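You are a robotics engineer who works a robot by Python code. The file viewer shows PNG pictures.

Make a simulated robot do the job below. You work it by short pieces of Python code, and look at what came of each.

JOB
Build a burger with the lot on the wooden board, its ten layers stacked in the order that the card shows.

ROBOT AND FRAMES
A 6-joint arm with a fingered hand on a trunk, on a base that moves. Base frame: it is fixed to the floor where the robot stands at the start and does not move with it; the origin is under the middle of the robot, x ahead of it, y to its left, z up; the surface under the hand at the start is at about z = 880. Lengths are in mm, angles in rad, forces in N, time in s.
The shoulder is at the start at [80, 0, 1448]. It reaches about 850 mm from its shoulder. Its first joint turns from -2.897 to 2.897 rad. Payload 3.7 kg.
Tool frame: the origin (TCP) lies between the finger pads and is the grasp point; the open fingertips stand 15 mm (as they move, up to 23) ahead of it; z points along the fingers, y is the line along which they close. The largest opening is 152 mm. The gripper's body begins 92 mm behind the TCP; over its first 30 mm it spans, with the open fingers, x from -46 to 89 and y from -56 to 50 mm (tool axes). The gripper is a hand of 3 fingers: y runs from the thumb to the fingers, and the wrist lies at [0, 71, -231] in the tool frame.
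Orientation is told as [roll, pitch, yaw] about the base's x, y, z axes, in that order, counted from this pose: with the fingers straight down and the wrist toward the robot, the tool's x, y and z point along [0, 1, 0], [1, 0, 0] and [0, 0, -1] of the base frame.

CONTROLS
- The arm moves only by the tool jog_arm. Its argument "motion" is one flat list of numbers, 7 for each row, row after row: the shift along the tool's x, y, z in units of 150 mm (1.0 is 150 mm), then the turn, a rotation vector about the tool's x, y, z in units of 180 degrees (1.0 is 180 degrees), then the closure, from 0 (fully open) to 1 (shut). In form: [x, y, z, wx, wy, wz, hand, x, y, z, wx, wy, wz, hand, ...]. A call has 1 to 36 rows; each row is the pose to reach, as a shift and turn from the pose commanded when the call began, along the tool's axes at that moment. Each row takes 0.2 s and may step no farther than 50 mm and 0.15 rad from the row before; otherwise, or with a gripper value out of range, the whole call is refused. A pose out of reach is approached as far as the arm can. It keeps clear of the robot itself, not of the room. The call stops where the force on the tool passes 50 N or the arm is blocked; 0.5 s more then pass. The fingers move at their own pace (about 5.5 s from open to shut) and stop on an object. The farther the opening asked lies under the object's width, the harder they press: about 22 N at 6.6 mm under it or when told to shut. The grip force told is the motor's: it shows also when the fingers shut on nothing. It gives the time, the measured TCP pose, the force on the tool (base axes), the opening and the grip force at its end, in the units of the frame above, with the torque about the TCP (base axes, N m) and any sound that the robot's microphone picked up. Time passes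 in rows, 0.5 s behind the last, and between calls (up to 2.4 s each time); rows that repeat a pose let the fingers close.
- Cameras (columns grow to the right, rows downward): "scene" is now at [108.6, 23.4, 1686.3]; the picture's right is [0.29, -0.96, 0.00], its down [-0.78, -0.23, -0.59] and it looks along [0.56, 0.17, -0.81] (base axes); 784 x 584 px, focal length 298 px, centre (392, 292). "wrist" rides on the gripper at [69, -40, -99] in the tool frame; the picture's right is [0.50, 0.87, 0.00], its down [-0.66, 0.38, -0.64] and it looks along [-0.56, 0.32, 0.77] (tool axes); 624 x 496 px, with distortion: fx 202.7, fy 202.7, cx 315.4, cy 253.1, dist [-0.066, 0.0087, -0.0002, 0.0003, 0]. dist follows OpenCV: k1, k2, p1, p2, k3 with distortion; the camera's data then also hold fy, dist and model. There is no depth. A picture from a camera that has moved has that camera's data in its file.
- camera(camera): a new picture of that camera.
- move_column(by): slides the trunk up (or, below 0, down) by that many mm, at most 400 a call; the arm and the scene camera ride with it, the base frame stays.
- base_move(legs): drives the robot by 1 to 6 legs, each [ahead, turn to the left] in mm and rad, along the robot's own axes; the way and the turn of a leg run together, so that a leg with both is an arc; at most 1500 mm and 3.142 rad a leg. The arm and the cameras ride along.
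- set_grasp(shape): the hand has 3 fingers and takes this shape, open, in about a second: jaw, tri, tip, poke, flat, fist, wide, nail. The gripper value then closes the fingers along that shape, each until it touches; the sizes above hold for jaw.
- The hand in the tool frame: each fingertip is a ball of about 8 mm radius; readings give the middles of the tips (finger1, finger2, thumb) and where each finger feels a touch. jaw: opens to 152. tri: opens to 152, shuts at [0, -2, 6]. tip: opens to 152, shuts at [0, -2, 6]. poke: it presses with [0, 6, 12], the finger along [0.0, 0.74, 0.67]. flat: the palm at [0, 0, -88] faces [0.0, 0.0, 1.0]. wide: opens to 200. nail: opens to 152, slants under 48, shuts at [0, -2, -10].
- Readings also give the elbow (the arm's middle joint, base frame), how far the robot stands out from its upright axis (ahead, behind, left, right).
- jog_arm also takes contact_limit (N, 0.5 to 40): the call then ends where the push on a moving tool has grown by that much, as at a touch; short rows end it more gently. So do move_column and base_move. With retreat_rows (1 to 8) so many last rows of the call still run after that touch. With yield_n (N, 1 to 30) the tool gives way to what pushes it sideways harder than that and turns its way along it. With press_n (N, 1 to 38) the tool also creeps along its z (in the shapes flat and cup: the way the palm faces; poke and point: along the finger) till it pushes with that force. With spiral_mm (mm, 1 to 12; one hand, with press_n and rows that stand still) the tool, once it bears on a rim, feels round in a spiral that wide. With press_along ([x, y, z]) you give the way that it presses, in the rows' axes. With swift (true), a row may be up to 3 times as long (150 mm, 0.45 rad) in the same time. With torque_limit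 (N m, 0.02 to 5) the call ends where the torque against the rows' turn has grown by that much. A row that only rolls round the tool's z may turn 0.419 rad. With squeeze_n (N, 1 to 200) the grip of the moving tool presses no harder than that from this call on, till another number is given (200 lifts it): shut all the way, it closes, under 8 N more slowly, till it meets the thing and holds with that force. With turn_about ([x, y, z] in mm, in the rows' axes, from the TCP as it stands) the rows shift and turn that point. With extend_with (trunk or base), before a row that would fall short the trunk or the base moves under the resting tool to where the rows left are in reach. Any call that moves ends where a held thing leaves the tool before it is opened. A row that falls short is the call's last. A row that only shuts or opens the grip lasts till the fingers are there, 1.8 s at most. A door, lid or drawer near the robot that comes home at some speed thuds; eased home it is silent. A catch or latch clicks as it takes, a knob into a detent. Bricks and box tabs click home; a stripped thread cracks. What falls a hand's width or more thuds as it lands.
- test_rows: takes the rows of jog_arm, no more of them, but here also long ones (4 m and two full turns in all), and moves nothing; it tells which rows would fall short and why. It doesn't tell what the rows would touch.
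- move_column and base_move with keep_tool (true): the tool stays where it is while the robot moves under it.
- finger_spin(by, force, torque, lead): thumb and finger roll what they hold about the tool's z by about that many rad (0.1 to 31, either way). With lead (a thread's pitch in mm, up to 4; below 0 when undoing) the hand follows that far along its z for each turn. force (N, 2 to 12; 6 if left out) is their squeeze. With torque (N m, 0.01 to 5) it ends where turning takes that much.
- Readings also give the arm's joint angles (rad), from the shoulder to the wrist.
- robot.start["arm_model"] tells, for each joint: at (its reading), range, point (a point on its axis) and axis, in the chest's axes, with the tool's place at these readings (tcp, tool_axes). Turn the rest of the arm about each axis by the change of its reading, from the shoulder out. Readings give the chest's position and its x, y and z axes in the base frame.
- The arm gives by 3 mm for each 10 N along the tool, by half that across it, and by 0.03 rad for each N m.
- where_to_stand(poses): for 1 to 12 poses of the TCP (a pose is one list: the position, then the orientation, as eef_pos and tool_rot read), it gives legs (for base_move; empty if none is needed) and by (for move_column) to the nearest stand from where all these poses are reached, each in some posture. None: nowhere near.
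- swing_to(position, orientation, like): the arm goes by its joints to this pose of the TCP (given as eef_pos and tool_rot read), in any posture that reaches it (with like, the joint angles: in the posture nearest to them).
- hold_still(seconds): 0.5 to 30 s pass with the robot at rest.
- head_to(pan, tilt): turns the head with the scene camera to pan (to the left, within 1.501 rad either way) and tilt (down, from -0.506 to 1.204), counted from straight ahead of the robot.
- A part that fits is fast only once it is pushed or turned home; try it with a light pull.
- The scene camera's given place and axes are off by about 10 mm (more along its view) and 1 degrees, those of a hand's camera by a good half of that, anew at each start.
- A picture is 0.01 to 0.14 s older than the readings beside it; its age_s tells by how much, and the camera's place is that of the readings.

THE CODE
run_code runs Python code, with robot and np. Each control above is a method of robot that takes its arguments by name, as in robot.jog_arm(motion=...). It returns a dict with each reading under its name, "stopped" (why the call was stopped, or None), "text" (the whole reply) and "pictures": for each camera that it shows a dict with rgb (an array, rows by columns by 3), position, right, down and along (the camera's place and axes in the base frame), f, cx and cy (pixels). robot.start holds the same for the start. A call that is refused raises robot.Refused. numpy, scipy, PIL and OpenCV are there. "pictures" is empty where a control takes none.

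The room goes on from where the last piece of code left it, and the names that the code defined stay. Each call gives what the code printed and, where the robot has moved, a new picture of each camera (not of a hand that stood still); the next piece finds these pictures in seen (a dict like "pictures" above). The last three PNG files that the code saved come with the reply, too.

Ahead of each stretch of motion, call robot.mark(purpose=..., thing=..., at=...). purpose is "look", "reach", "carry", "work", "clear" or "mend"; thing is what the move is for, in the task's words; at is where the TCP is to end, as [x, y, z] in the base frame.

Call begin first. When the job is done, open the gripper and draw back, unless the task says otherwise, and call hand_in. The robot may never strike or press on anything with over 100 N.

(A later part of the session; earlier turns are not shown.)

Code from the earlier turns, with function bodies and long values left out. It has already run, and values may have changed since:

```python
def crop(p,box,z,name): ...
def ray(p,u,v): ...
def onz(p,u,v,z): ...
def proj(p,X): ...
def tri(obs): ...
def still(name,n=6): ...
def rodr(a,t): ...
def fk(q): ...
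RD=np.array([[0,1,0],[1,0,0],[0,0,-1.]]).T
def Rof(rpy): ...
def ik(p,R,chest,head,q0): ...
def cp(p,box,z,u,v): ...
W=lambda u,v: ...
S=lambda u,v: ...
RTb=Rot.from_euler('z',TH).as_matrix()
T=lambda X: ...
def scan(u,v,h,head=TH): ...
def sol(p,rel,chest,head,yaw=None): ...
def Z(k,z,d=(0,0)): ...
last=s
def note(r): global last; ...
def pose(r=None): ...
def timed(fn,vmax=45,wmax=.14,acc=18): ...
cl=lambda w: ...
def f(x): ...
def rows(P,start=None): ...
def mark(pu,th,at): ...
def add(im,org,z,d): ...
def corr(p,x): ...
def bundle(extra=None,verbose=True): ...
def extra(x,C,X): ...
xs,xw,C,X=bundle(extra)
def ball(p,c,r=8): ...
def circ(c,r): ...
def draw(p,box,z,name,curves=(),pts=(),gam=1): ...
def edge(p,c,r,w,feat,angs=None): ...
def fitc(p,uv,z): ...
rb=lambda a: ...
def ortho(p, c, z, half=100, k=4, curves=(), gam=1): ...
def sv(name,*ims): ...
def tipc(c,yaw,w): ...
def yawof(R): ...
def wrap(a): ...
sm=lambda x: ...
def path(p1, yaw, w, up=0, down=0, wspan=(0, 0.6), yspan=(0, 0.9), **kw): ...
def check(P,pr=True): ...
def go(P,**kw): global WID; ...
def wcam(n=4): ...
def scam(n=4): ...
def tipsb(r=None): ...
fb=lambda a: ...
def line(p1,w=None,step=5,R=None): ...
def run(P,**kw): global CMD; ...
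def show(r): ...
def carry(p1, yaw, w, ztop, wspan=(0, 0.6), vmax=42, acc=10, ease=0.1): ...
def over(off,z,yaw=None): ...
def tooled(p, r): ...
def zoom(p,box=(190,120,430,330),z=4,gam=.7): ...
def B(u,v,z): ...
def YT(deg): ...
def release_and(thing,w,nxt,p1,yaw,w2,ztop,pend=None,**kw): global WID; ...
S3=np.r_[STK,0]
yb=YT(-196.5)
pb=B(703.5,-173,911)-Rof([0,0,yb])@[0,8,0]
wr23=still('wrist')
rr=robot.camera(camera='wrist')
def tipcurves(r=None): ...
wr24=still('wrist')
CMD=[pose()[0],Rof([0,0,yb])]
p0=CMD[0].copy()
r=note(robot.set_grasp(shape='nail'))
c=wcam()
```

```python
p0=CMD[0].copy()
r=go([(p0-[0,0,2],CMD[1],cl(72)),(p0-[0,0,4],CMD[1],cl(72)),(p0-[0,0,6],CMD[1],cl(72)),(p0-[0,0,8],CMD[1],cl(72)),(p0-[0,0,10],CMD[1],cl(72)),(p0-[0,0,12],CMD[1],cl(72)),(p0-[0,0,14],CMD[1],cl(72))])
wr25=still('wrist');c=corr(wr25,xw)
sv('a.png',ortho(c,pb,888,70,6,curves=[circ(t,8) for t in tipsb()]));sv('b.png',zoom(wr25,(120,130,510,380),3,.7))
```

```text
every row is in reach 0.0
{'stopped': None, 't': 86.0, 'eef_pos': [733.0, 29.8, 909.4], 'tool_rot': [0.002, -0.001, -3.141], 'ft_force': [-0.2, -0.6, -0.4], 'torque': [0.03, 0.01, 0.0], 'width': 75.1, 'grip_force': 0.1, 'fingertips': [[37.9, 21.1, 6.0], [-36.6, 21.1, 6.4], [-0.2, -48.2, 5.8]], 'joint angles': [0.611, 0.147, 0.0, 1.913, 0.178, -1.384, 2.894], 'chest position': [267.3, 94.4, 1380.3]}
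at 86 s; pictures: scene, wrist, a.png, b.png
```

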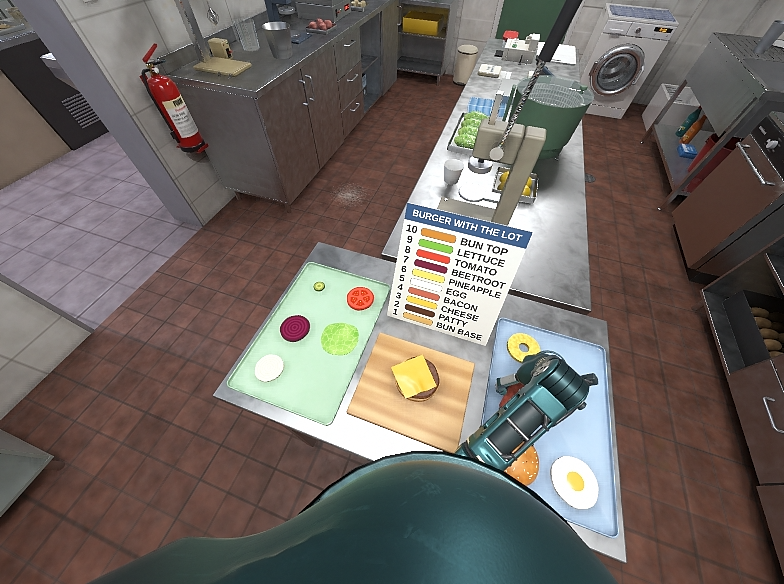

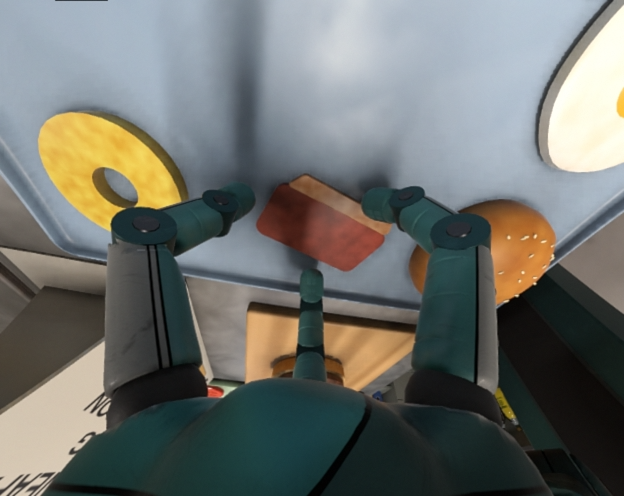

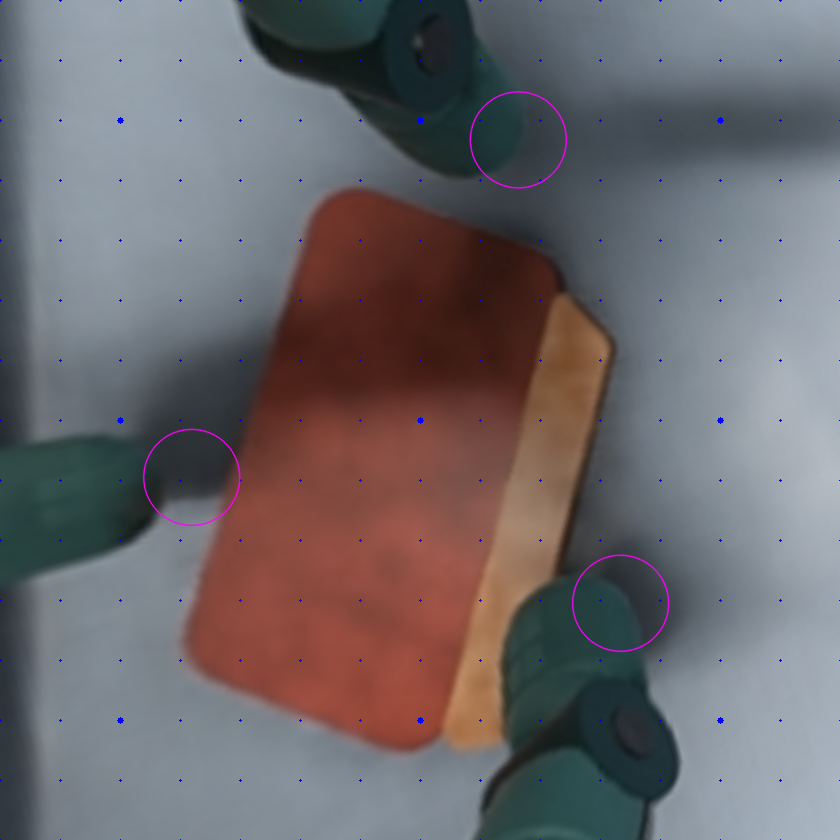

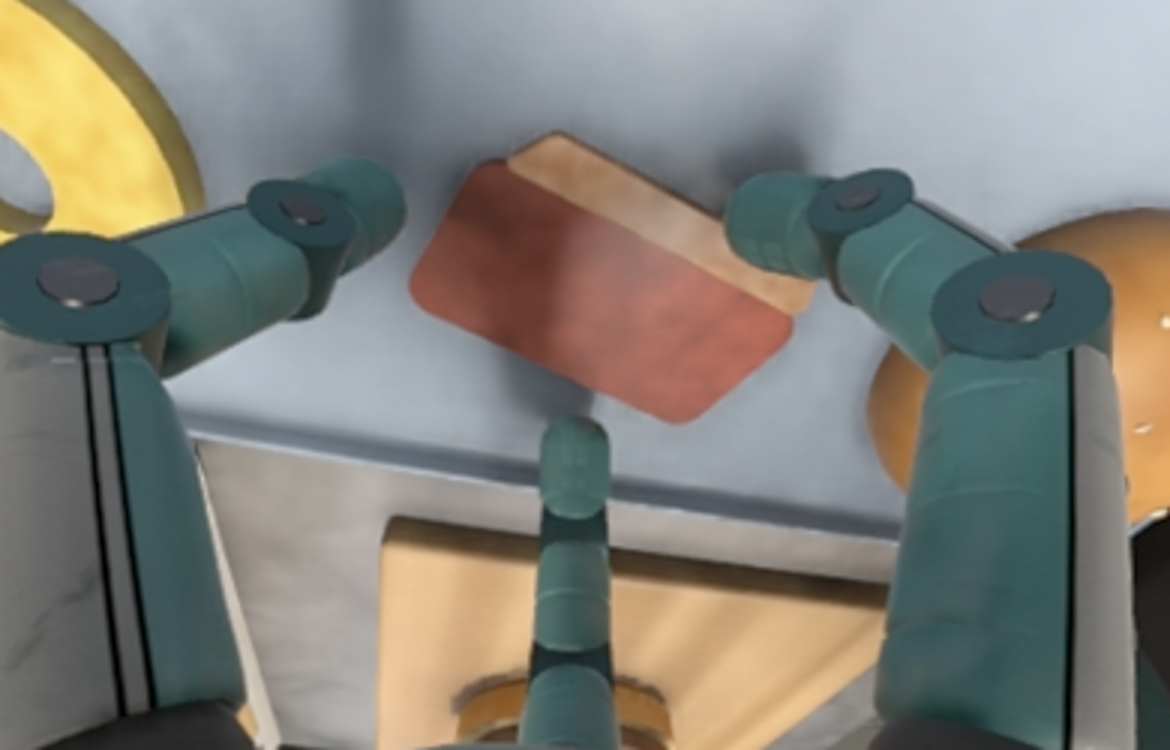

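```python
yb2=YT(-169);p=pb+B(-7.1,12.8,0);p[2]=906
mark('mend','bacon',np.r_[p[:2],900])
r=go(path(p,yb2,84,wspan=(0,.1),yspan=(0,1),acc=14))
c=wcam()
sv('a.png',ortho(c,pb,888,70,6,curves=[circ(t,8) for t in tipsb()]))
```

```text
every row is in reach 0.0
{'stopped': None, 't': 87.7, 'eef_pos': [722.5, 43.1, 906.5], 'tool_rot': [0.001, -0.003, -2.66], 'ft_force': [0.0, 0.1, -0.5], 'torque': [-0.02, -0.03, 0.03], 'width': 83.6, 'grip_force': 0.0, 'fingertips': [[44.3, 25.0, 5.4], [-42.0, 24.9, 5.7], [-0.5, -49.5, 5.7]], 'joint angles': [0.667, 0.154, 0.0, 1.892, 0.483, -1.527, 2.44], 'chest position': [267.2, 94.5, 1380.3]}
at 88 s; pictures: scene, wrist, a.png
```

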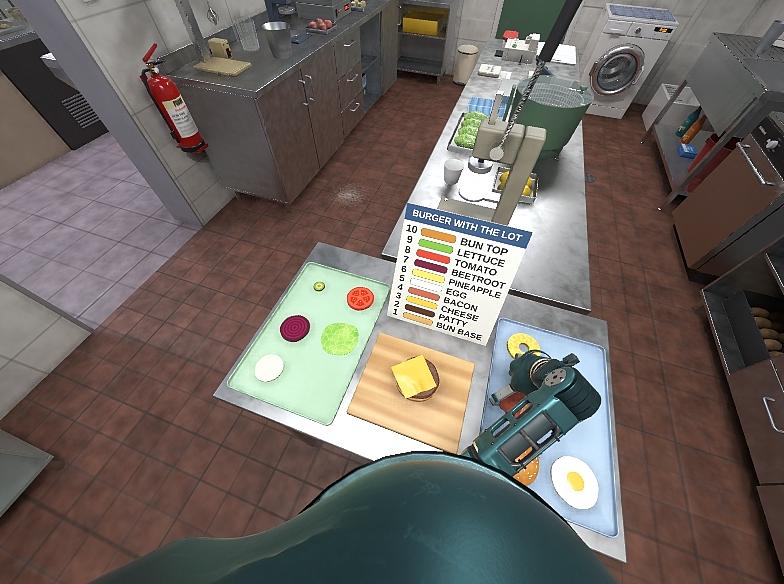

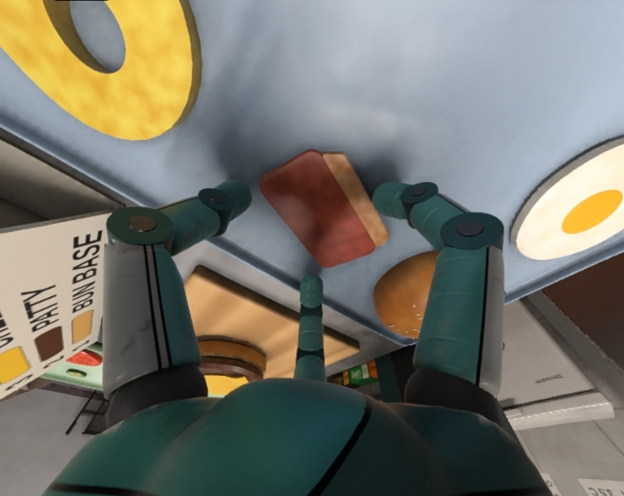

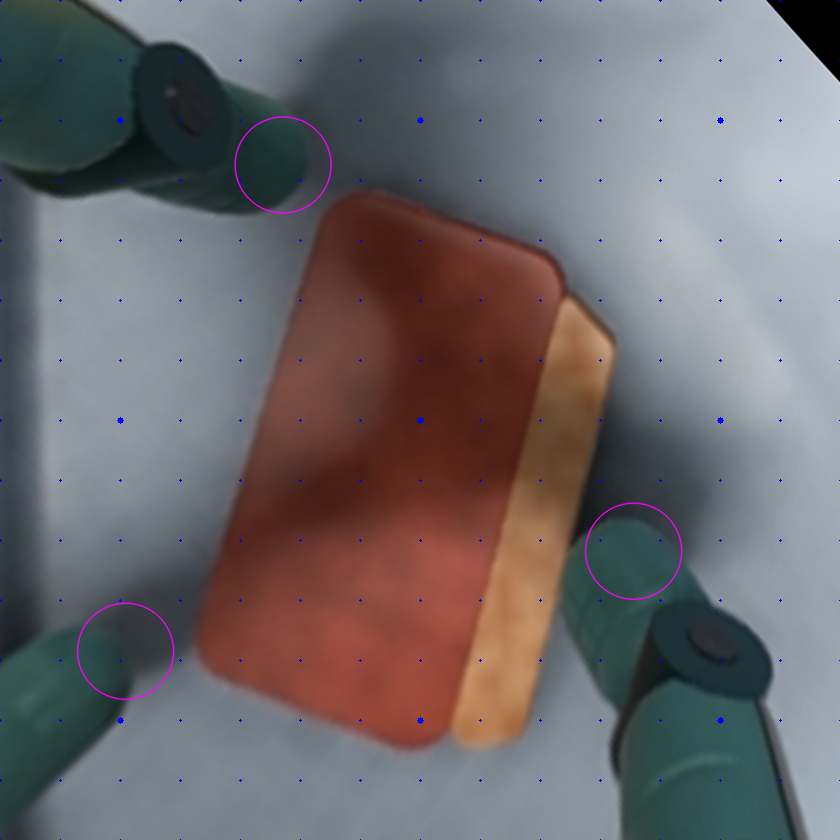

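```python
p=CMD[0]+B(1,-1,0);p[2]=896
r=go(line(p,step=3.4,R=Rof([0,0,YT(-168)])),contact_limit=2.5)
r=go([(CMD[0],CMD[1],1.0)]*4,squeeze_n=6,press_n=2)
wr26=still('wrist');sv('a.png',ortho(tooled(wr26,last),[0,0,0],-13,70,7,gam=.7,curves=tipcurves()))
```

```text
every row is in reach 0.0
{'stopped': "stopped in row 3: the force on the tool changed by as much as was asked; the commanded pose now lies on the row's line, as far along as the tool got", 't': 89.0, 'eef_pos': [722.8, 42.2, 899.4], 'tool_rot': [0.001, -0.003, -2.644], 'ft_force': [0.2, 0.1, 1.2], 'torque': [0.07, 0.07, -0.05], 'width': 83.6, 'grip_force': 0.1, 'fingertips': [[44.3, 25.0, 5.4], [-42.0, 24.9, 5.7], [-0.5, -49.5, 5.7]], 'touch': [None, [-45.3, 24.6, 16.5], None], 'joint angles': [0.672, 0.155, 0.0, 1.864, 0.494, -1.515, 2.41], 'chest position': [267.2, 94.3, 1380.3]}
every row is in reach 0.0
{'stopped': 'stopped in row 4: the held thing left the tool; the commanded pose is now the measured one', 't': 91.7, 'eef_pos': [723.0, 42.4, 898.4], 'tool_rot': [0.001, -0.001, -2.644], 'ft_force': [-0.4, 0.3, -0.3], 'mean force': [0.17, -0.26, 1.42], 'torque': [0.0, 0.03, -0.02], 'width': 56.3, 'grip_force': 0.0, 'fingertips': [[30.2, 16.9, -6.2], [-29.4, 16.6, -6.3], [-0.4, -34.3, -6.9]], 'joint angles': [0.672, 0.154, 0.0, 1.862, 0.496, -1.511, 2.409], 'chest position': [267.2, 94.4, 1380.3]}
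at 94 s; pictures: scene, wrist, a.png
```

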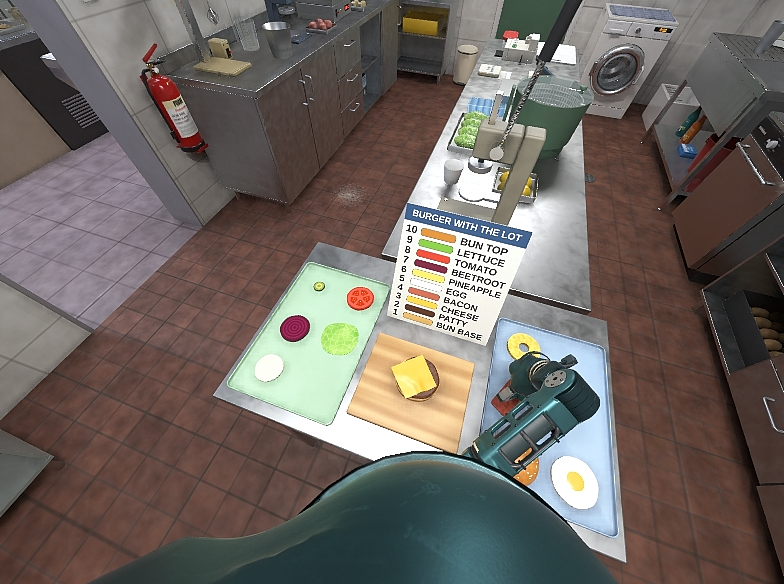

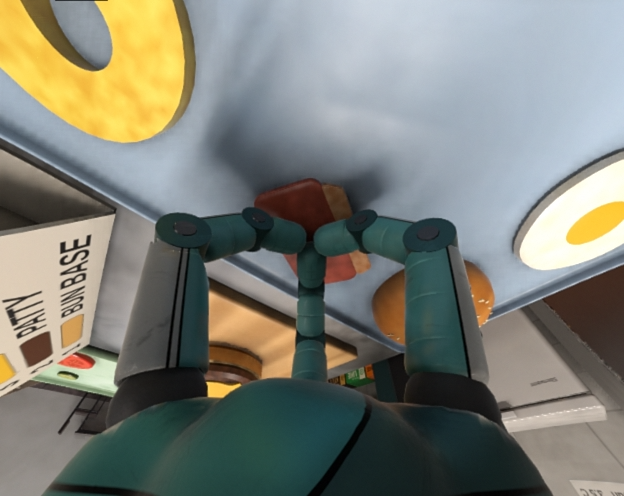

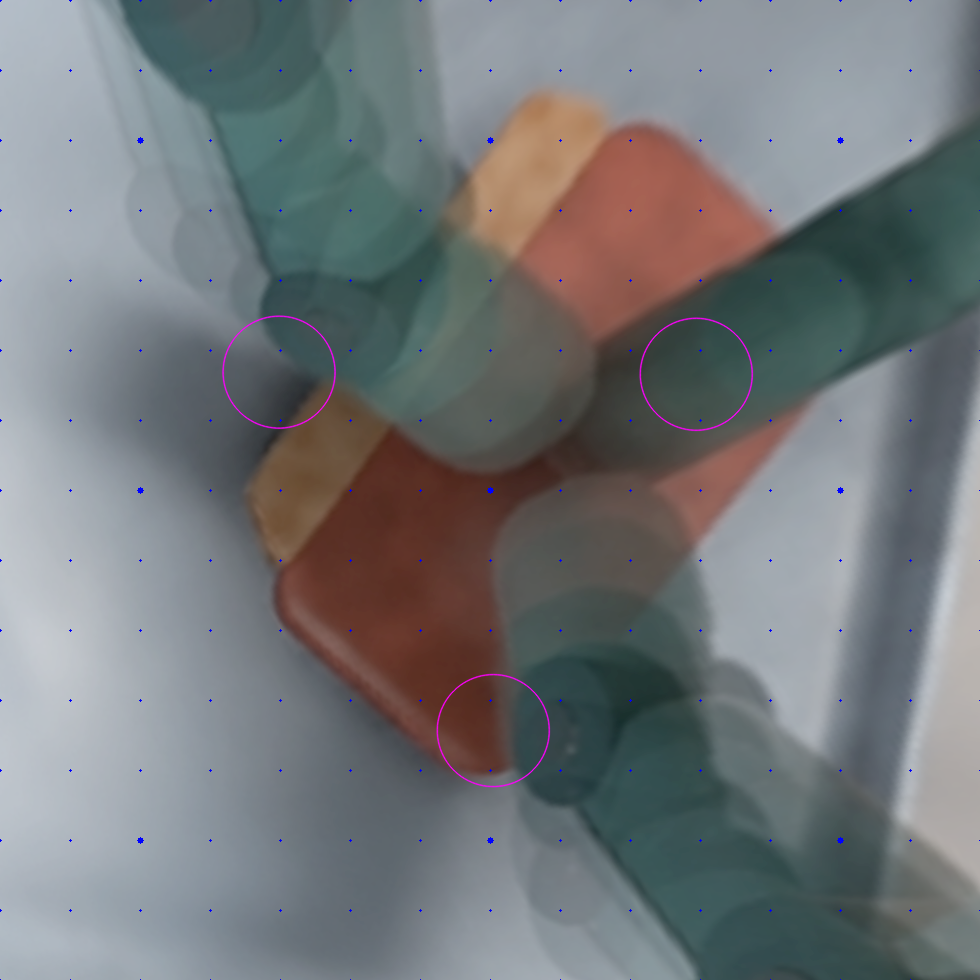

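```python
CMD=list(pose());WID=0
yb3=YT(-146);p=B(686.3,-154,904)
mark('mend','bacon',np.r_[p[:2],893])
P=path(p,yb3,63,up=4,wspan=(0,.05),yspan=(0,1),acc=10,vmax=30,wmax=.08)
r=go(P+[P[-1]]*2)
wr27=still('wrist');c=corr(wr27,xw)
sv('a.png',ortho(c,p,887.5,70,7,curves=[circ(t,8) for t in tipsb()]+[circ(t,.7) for t in tipsb()]))
```

```text
every row is in reach 0.0
{'stopped': None, 't': 95.7, 'eef_pos': [702.7, 46.9, 904.1], 'tool_rot': [0.003, 0.002, -2.266], 'ft_force': [-0.2, 0.0, 0.0], 'mean force': [0.37, -0.43, 0.24], 'torque': [-0.01, -0.01, 0.02], 'width': 63.1, 'grip_force': 0.1, 'fingertips': [[34.3, 20.4, -0.1], [-33.5, 20.3, -0.4], [0.2, -39.9, -0.2]], 'joint angles': [0.726, 0.161, 0.0, 1.873, 0.672, -1.737, 2.093], 'chest position': [267.2, 94.4, 1380.3]}
at 96 s; pictures: scene, wrist, a.png
```

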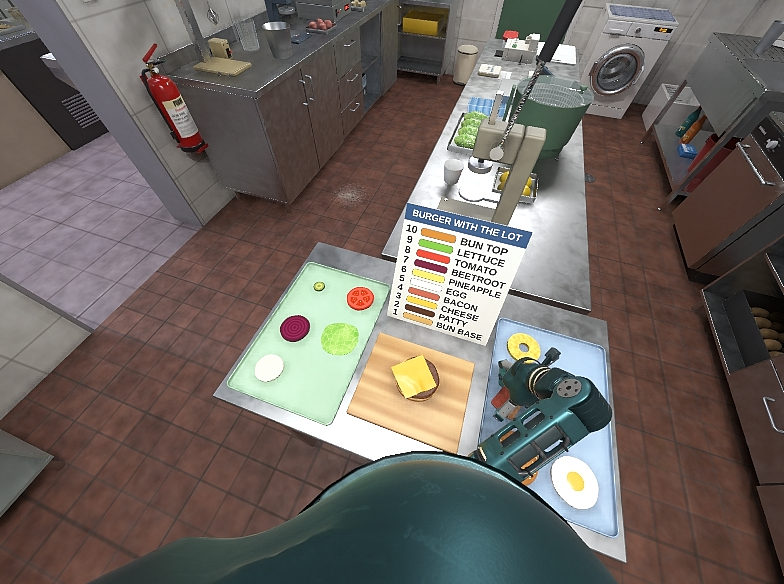

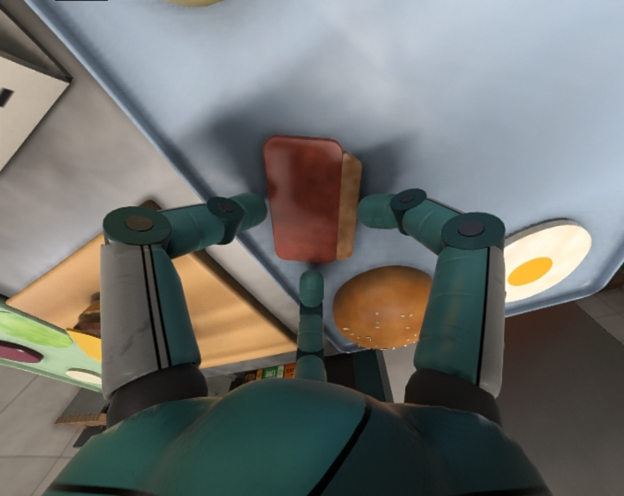

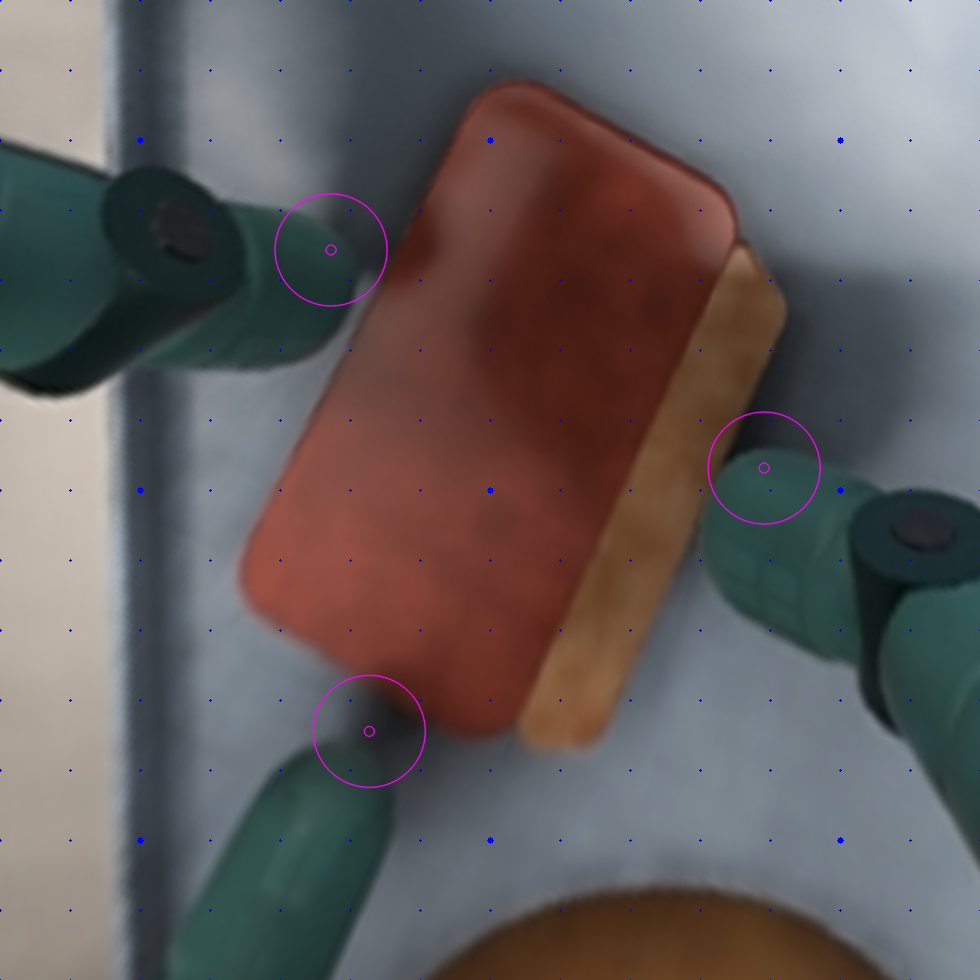

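```python
p=CMD[0]+B(-.7,-1.4,0);p[2]=899
P=line(p,step=3);P+=[(p-[0,0,d],CMD[1],cl(63)) for d in(2.5,5,7.5,10)]
r=go(P,contact_limit=3)
wr28=still('wrist');sv('a.png',ortho(tooled(wr28,last),[0,0,0],-6.5,70,7,gam=.7,curves=tipcurves()))
```

```text
every row is in reach 0.0
{'stopped': "stopped in row 6: the force on the tool changed by as much as was asked; the commanded pose now lies on the row's line, as far along as the tool got", 't': 97.4, 'eef_pos': [702.3, 44.7, 894.7], 'tool_rot': [0.001, 0.002, -2.266], 'ft_force': [-0.2, 0.1, 0.4], 'torque': [0.01, -0.01, 0.04], 'width': 62.9, 'grip_force': 0.0, 'fingertips': [[34.3, 20.4, -0.1], [-35.3, 19.6, -0.1], [0.2, -39.5, 0.0]], 'touch': [None, [-29.6, 18.2, 6.1], [2.5, -36.3, 5.5]], 'joint angles': [0.731, 0.154, 0.0, 1.845, 0.672, -1.712, 2.066], 'chest position': [267.2, 94.5, 1380.3]}
at 97 s; pictures: scene, wrist, a.png
```

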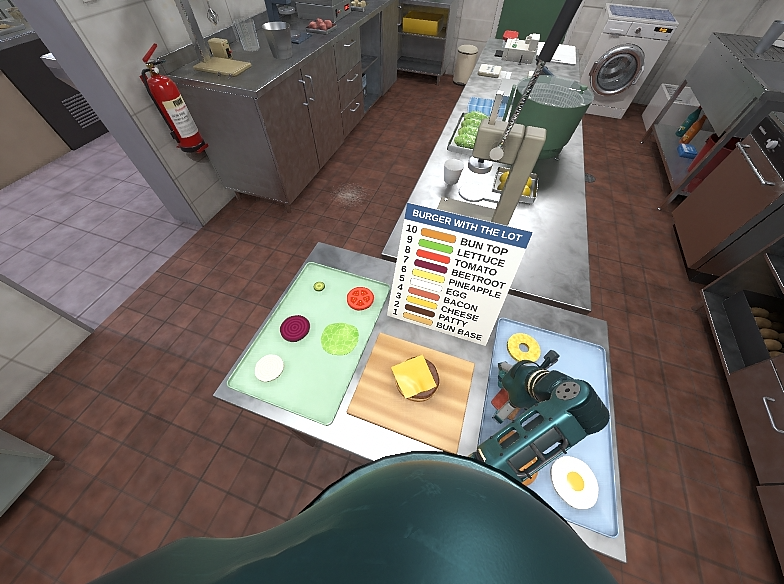

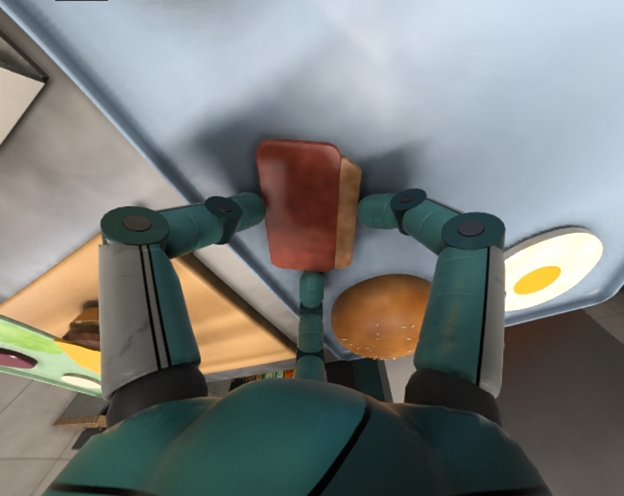

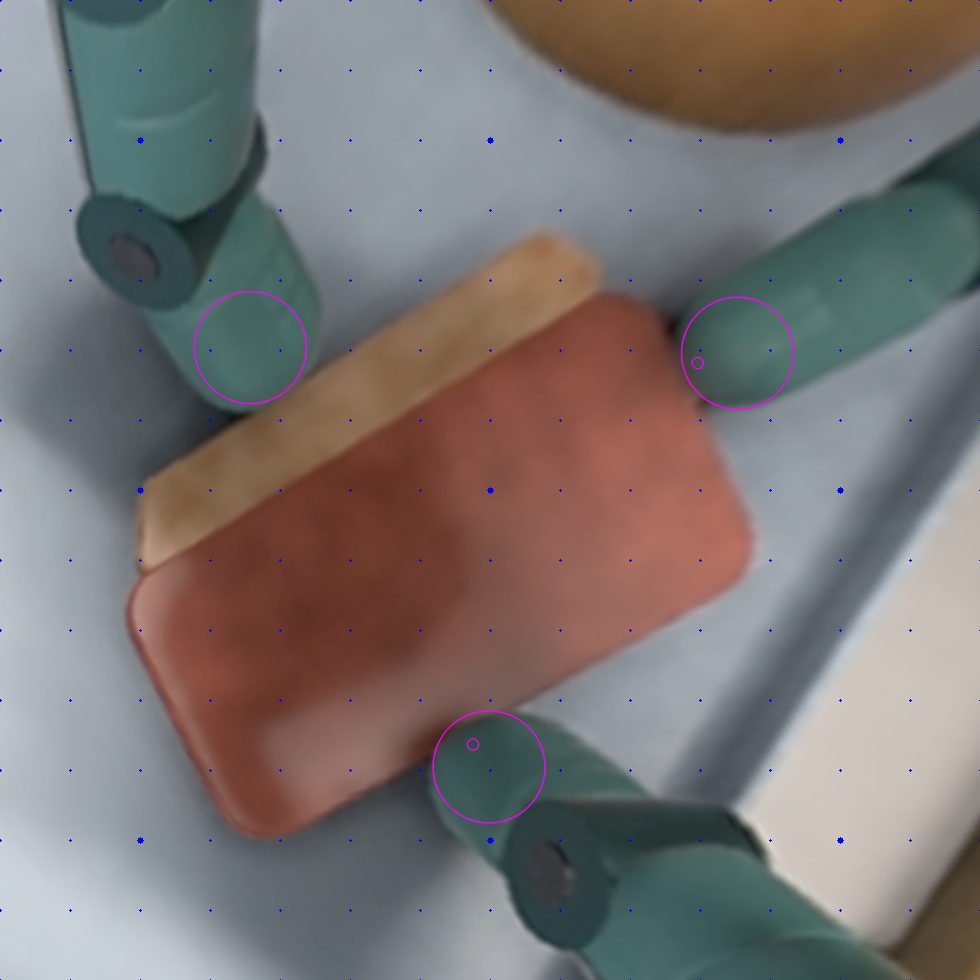

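```python
p=CMD[0]+B(.6,1.2,0);print(CMD[0])
r=go([(p-[0,0,1],CMD[1],cl(63)),(p-[0,0,3],CMD[1],cl(63)),(p-[0,0,4.3],CMD[1],cl(50)),(p-[0,0,5],CMD[1],cl(50)),(p-[0,0,5],CMD[1],cl(50)),(p-[0,0,5],CMD[1],cl(50))],squeeze_n=5)
wr29=still('wrist');sv('a.png',ortho(tooled(wr29,last),[0,0,0],-2.5,70,7,gam=.7,curves=tipcurves()))
```

```text
[701.592  44.332 894.75 ]
every row is in reach 0.0
{'stopped': None, 't': 98.7, 'eef_pos': [703.5, 44.4, 894.2], 'tool_rot': [0.005, 0.002, -2.266], 'ft_force': [-1.3, 0.0, 8.3], 'mean force': [-0.78, 0.0, 8.42], 'torque': [0.02, 0.01, -0.02], 'width': 61.4, 'grip_force': 5.0, 'fingertips': [[32.3, 19.0, -1.2], [-31.2, 18.9, -1.0], [0.0, -35.3, -0.9]], 'touch': [[30.8, 14.8, 6.4], [-28.9, 16.8, 4.9], [0.6, -33.9, 5.1]], 'joint angles': [0.728, 0.15, 0.0, 1.841, 0.668, -1.703, 2.065], 'chest position': [265.4, 94.0, 1379.9]}
at 99 s; pictures: scene, wrist, a.png
```

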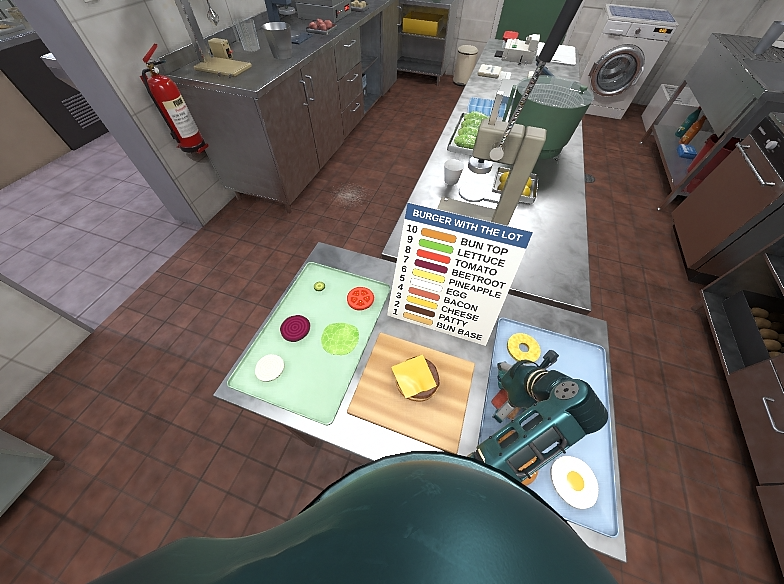

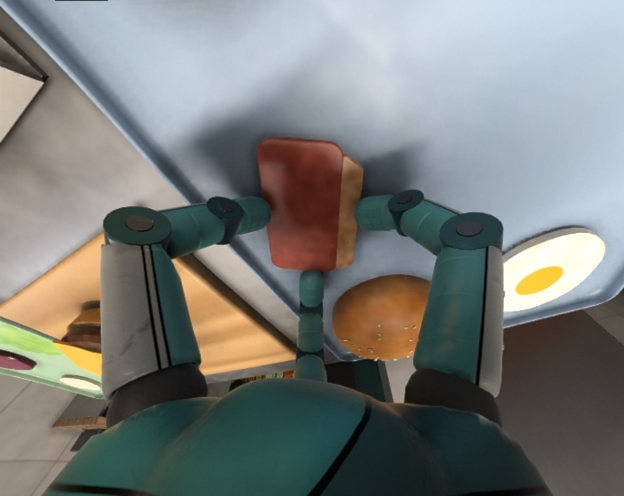

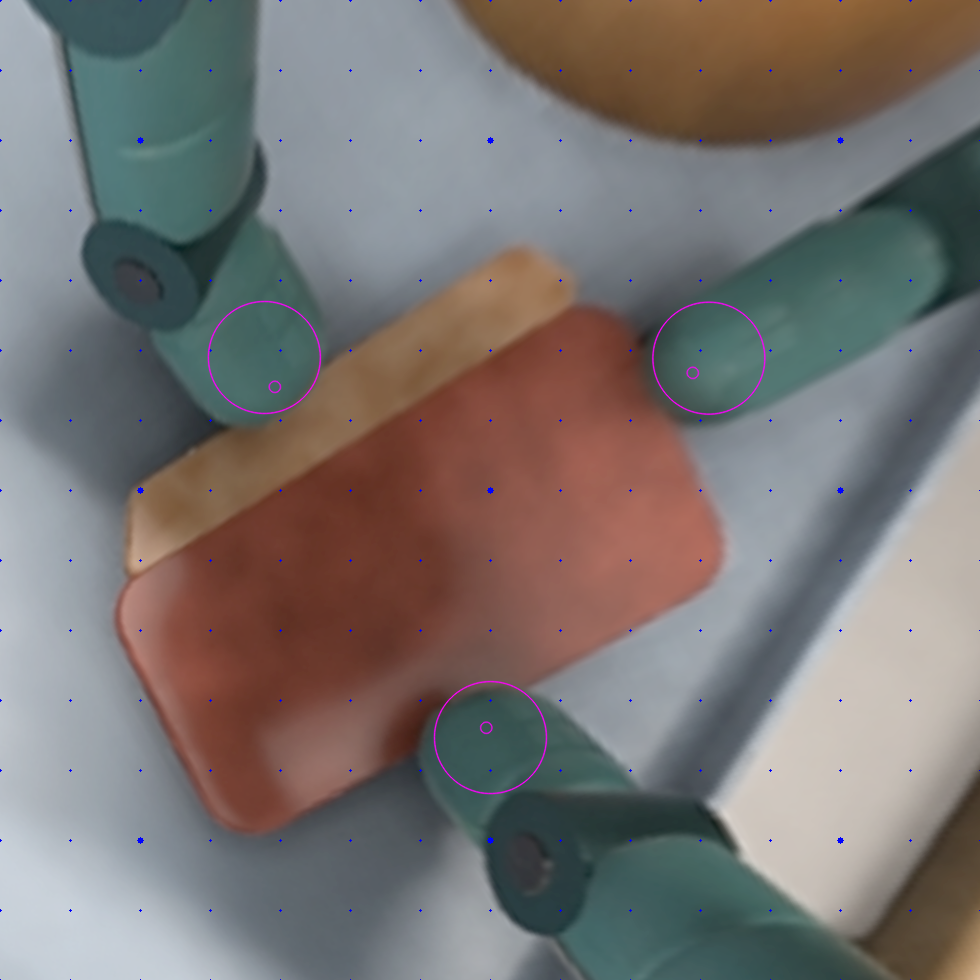

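```python
mark('carry','bacon',over((8,-5),941))
p0=CMD[0].copy()
r=go([(p0+[0,0,d],CMD[1],cl(50)) for d in(1.5,3,4.5,7,12,19,24)])
wr30=still('wrist');sv('a.png',ortho(tooled(wr30,last),[0,0,0],-4,70,7,gam=.7,curves=tipcurves()))
```

```text
every row is in reach 0.0
{'stopped': None, 't': 100.5, 'eef_pos': [702.7, 47.5, 914.9], 'tool_rot': [0.001, 0.002, -2.266], 'ft_force': [-0.3, 0.3, -0.5], 'torque': [0.0, 0.01, -0.01], 'width': 59.8, 'grip_force': 5.4, 'fingertips': [[30.7, 17.9, -1.0], [-29.8, 16.4, -2.0], [0.2, -36.8, -1.7]], 'touch': [[31.7, 13.1, 7.6], [-26.1, 19.5, 7.1], [5.3, -37.4, 7.7]], 'joint angles': [0.724, 0.168, 0.0, 1.901, 0.675, -1.765, 2.117], 'chest position': [268.0, 93.7, 1381.3]}
at 101 s; pictures: scene, wrist, a.png
```

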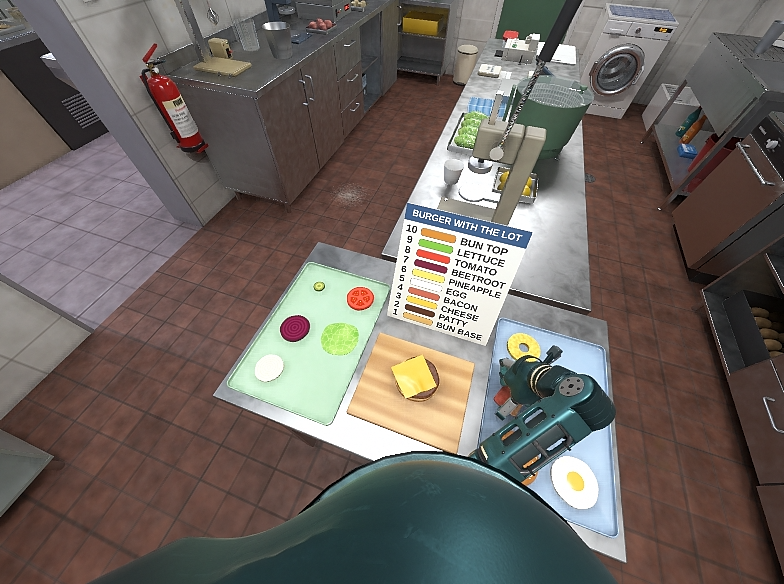

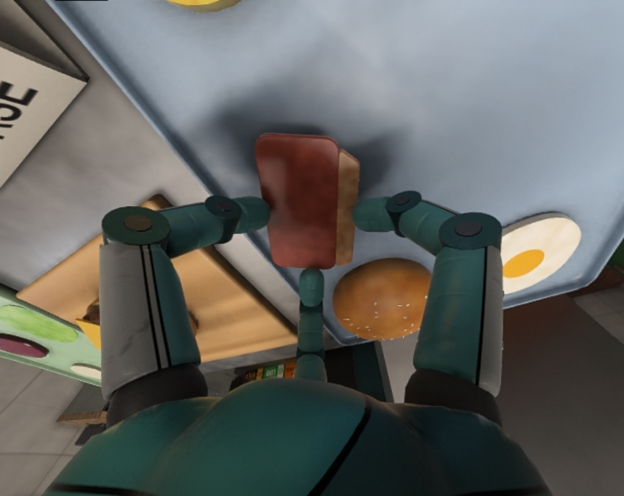

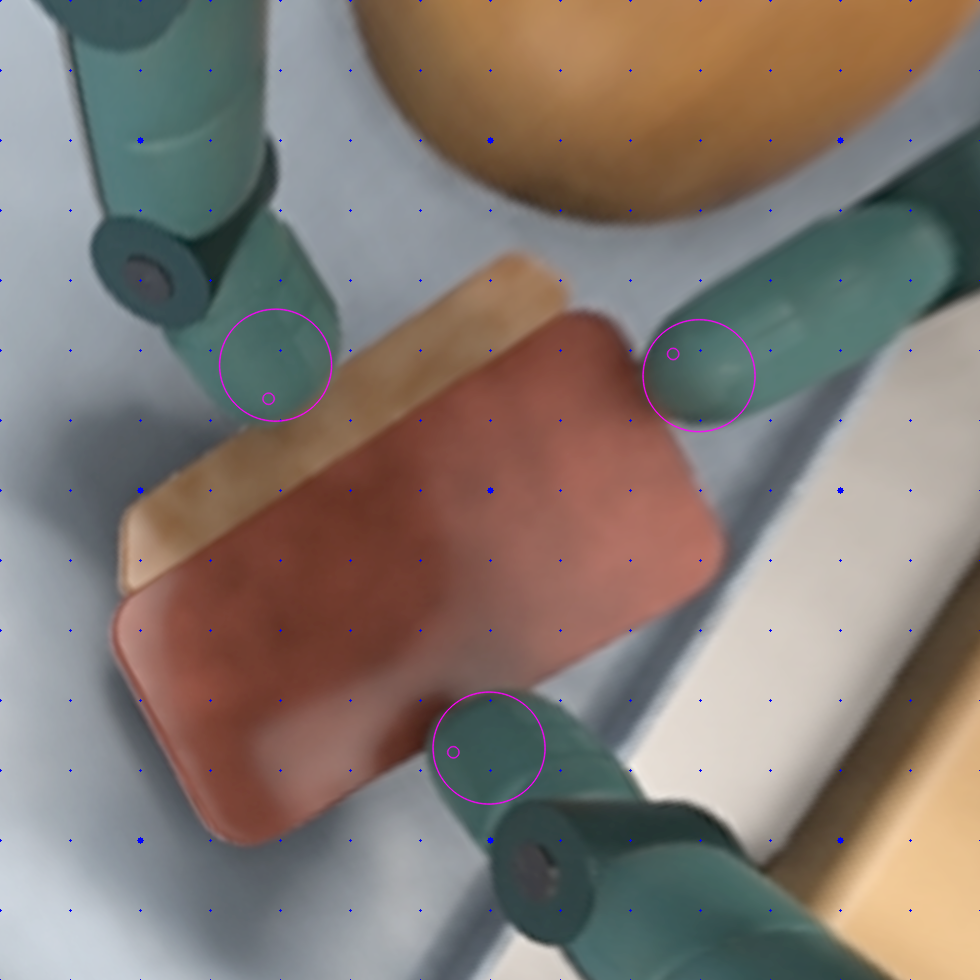

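```python
r=go(carry(over((10,-5.5),948,yb3)+B(0,1.5,0),yb3,50,965,vmax=36,acc=9,ease=.06))
c=wcam(2);sc31=scam()
sv('a.png',ortho(c,S3,938,80,5,gam=.7,curves=[circ(t,8) for t in tipsb()]),ortho(sc31,B(572,-304,0),892,80,5))
```

```text
every row is in reach 0.0
{'stopped': None, 't': 103.4, 'eef_pos': [601.6, 250.4, 948.5], 'tool_rot': [-0.006, -0.003, -2.265], 'ft_force': [0.5, 0.0, 0.0], 'torque': [0.0, -0.02, 0.0], 'width': 59.9, 'grip_force': 5.0, 'fingertips': [[31.7, 18.9, -1.4], [-29.8, 16.4, -2.0], [0.0, -35.7, -1.5]], 'touch': [[32.3, 12.9, 8.2], [-25.5, 20.2, 7.6], [4.4, -36.0, 7.3]], 'joint angles': [-0.003, -0.091, 0.0, 2.36, 0.337, -1.646, 2.742], 'chest position': [267.9, 93.8, 1381.4]}
at 103 s; pictures: scene, wrist, a.png
```

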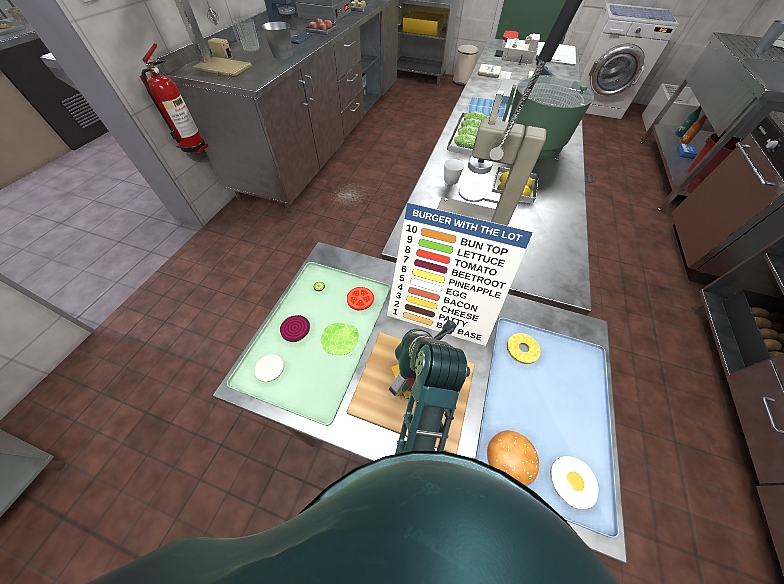

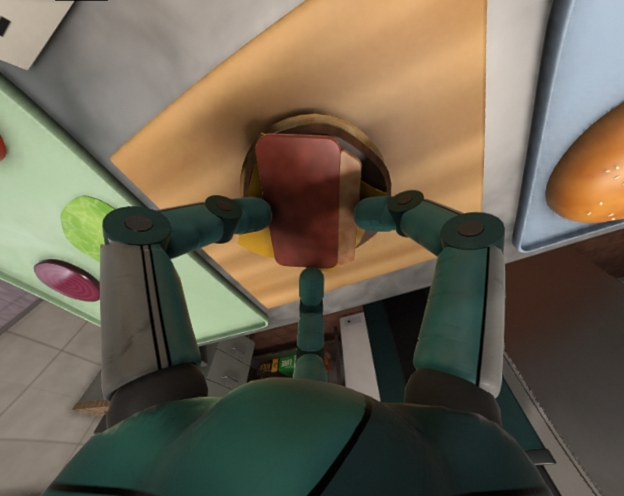

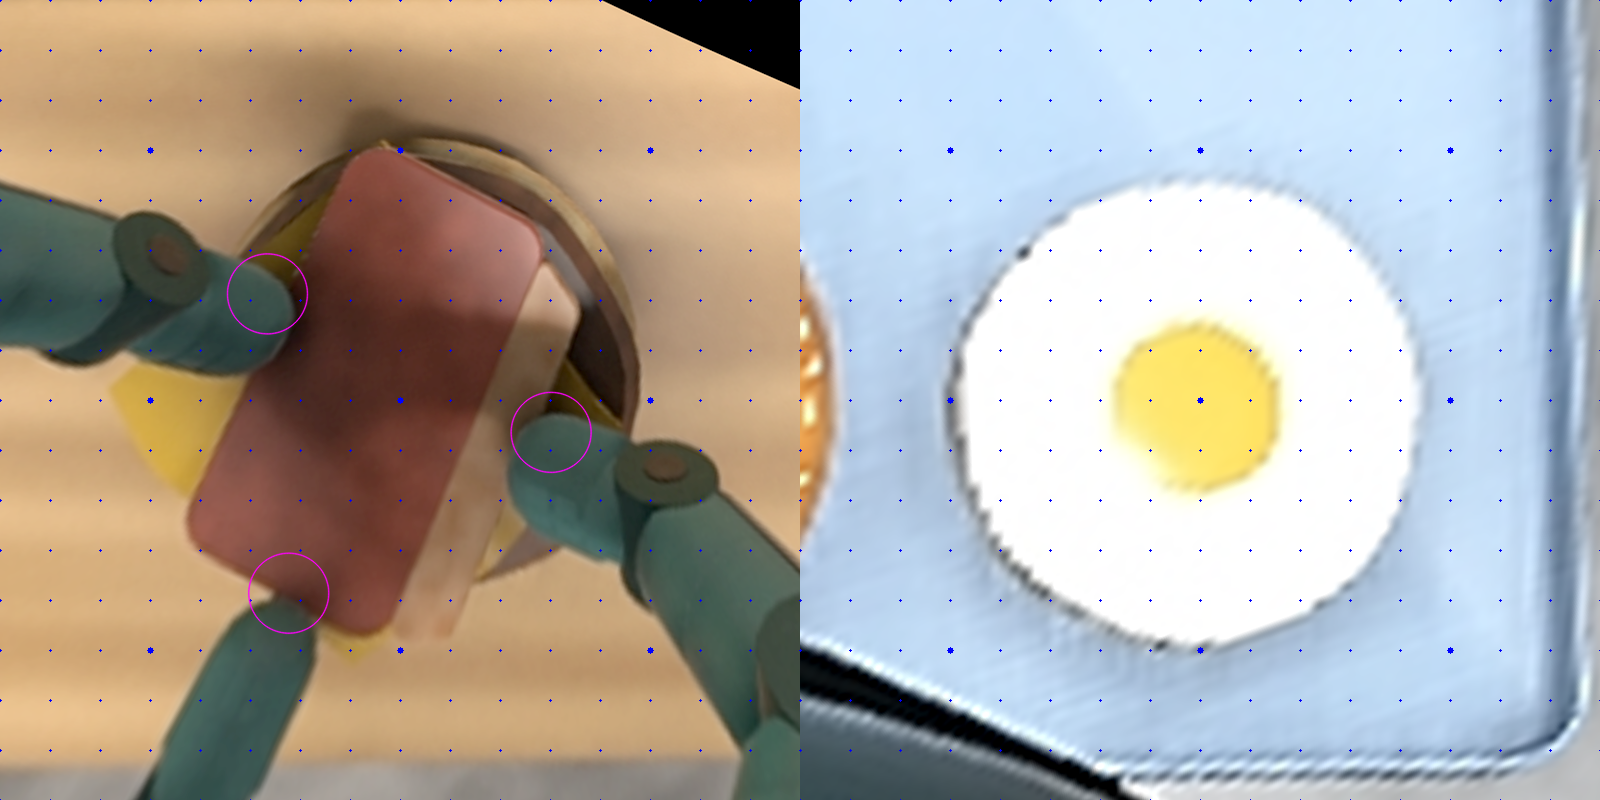

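```python
p=CMD[0]+B(-1,-1.5,-4.5)
r=go(line(p,step=3)+[(p,CMD[1],cl(50)),(p,CMD[1],cl(64))])
wr32=still('wrist')
ye=YT(-190);pe=B(569.5,-301,917)
mark('reach','egg',np.r_[pe[:2],900])
r=go(carry(pe,ye,103,975,wspan=(.12,.3),ease=.14))
c=wcam();cs=scam()
sv('a.png',ortho(c,pe,892,80,5,curves=[circ(t,8) for t in tipsb()]),ortho(cs,S3,932,80,5,curves=[circ(S3,52)]))
```

```text
every row is in reach 0.0
{'stopped': None, 't': 105.1, 'eef_pos': [599.9, 249.3, 943.7], 'tool_rot': [-0.004, -0.001, -2.265], 'ft_force': [-0.2, -0.2, 1.6], 'mean force': [0.08, -0.06, 0.87], 'torque': [0.0, -0.01, 0.01], 'width': 63.6, 'grip_force': 0.0, 'fingertips': [[33.8, 20.4, 1.6], [-32.5, 18.3, 1.2], [-0.1, -37.7, 1.1]], 'touch': [[30.6, 16.0, 6.5], None, [2.3, -34.2, 7.3]], 'joint angles': [0.003, -0.103, 0.0, 2.353, 0.34, -1.627, 2.73], 'chest position': [267.7, 93.7, 1381.4]}
every row is in reach 0.0
{'stopped': None, 't': 108.5, 'eef_pos': [633.4, -127.1, 916.7], 'tool_rot': [0.002, 0.0, -3.031], 'ft_force': [1.2, 0.7, 0.3], 'torque': [-0.01, 0.0, -0.02], 'width': 101.7, 'grip_force': 0.1, 'fingertips': [[52.1, 29.7, 5.9], [-51.7, 29.9, 7.3], [-0.1, -59.1, 5.8]], 'joint angles': [1.199, 0.169, 0.0, 1.913, 0.56, -1.628, 2.334], 'chest position': [268.0, 93.5, 1381.4]}
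at 109 s; pictures: scene, wrist, a.png
```

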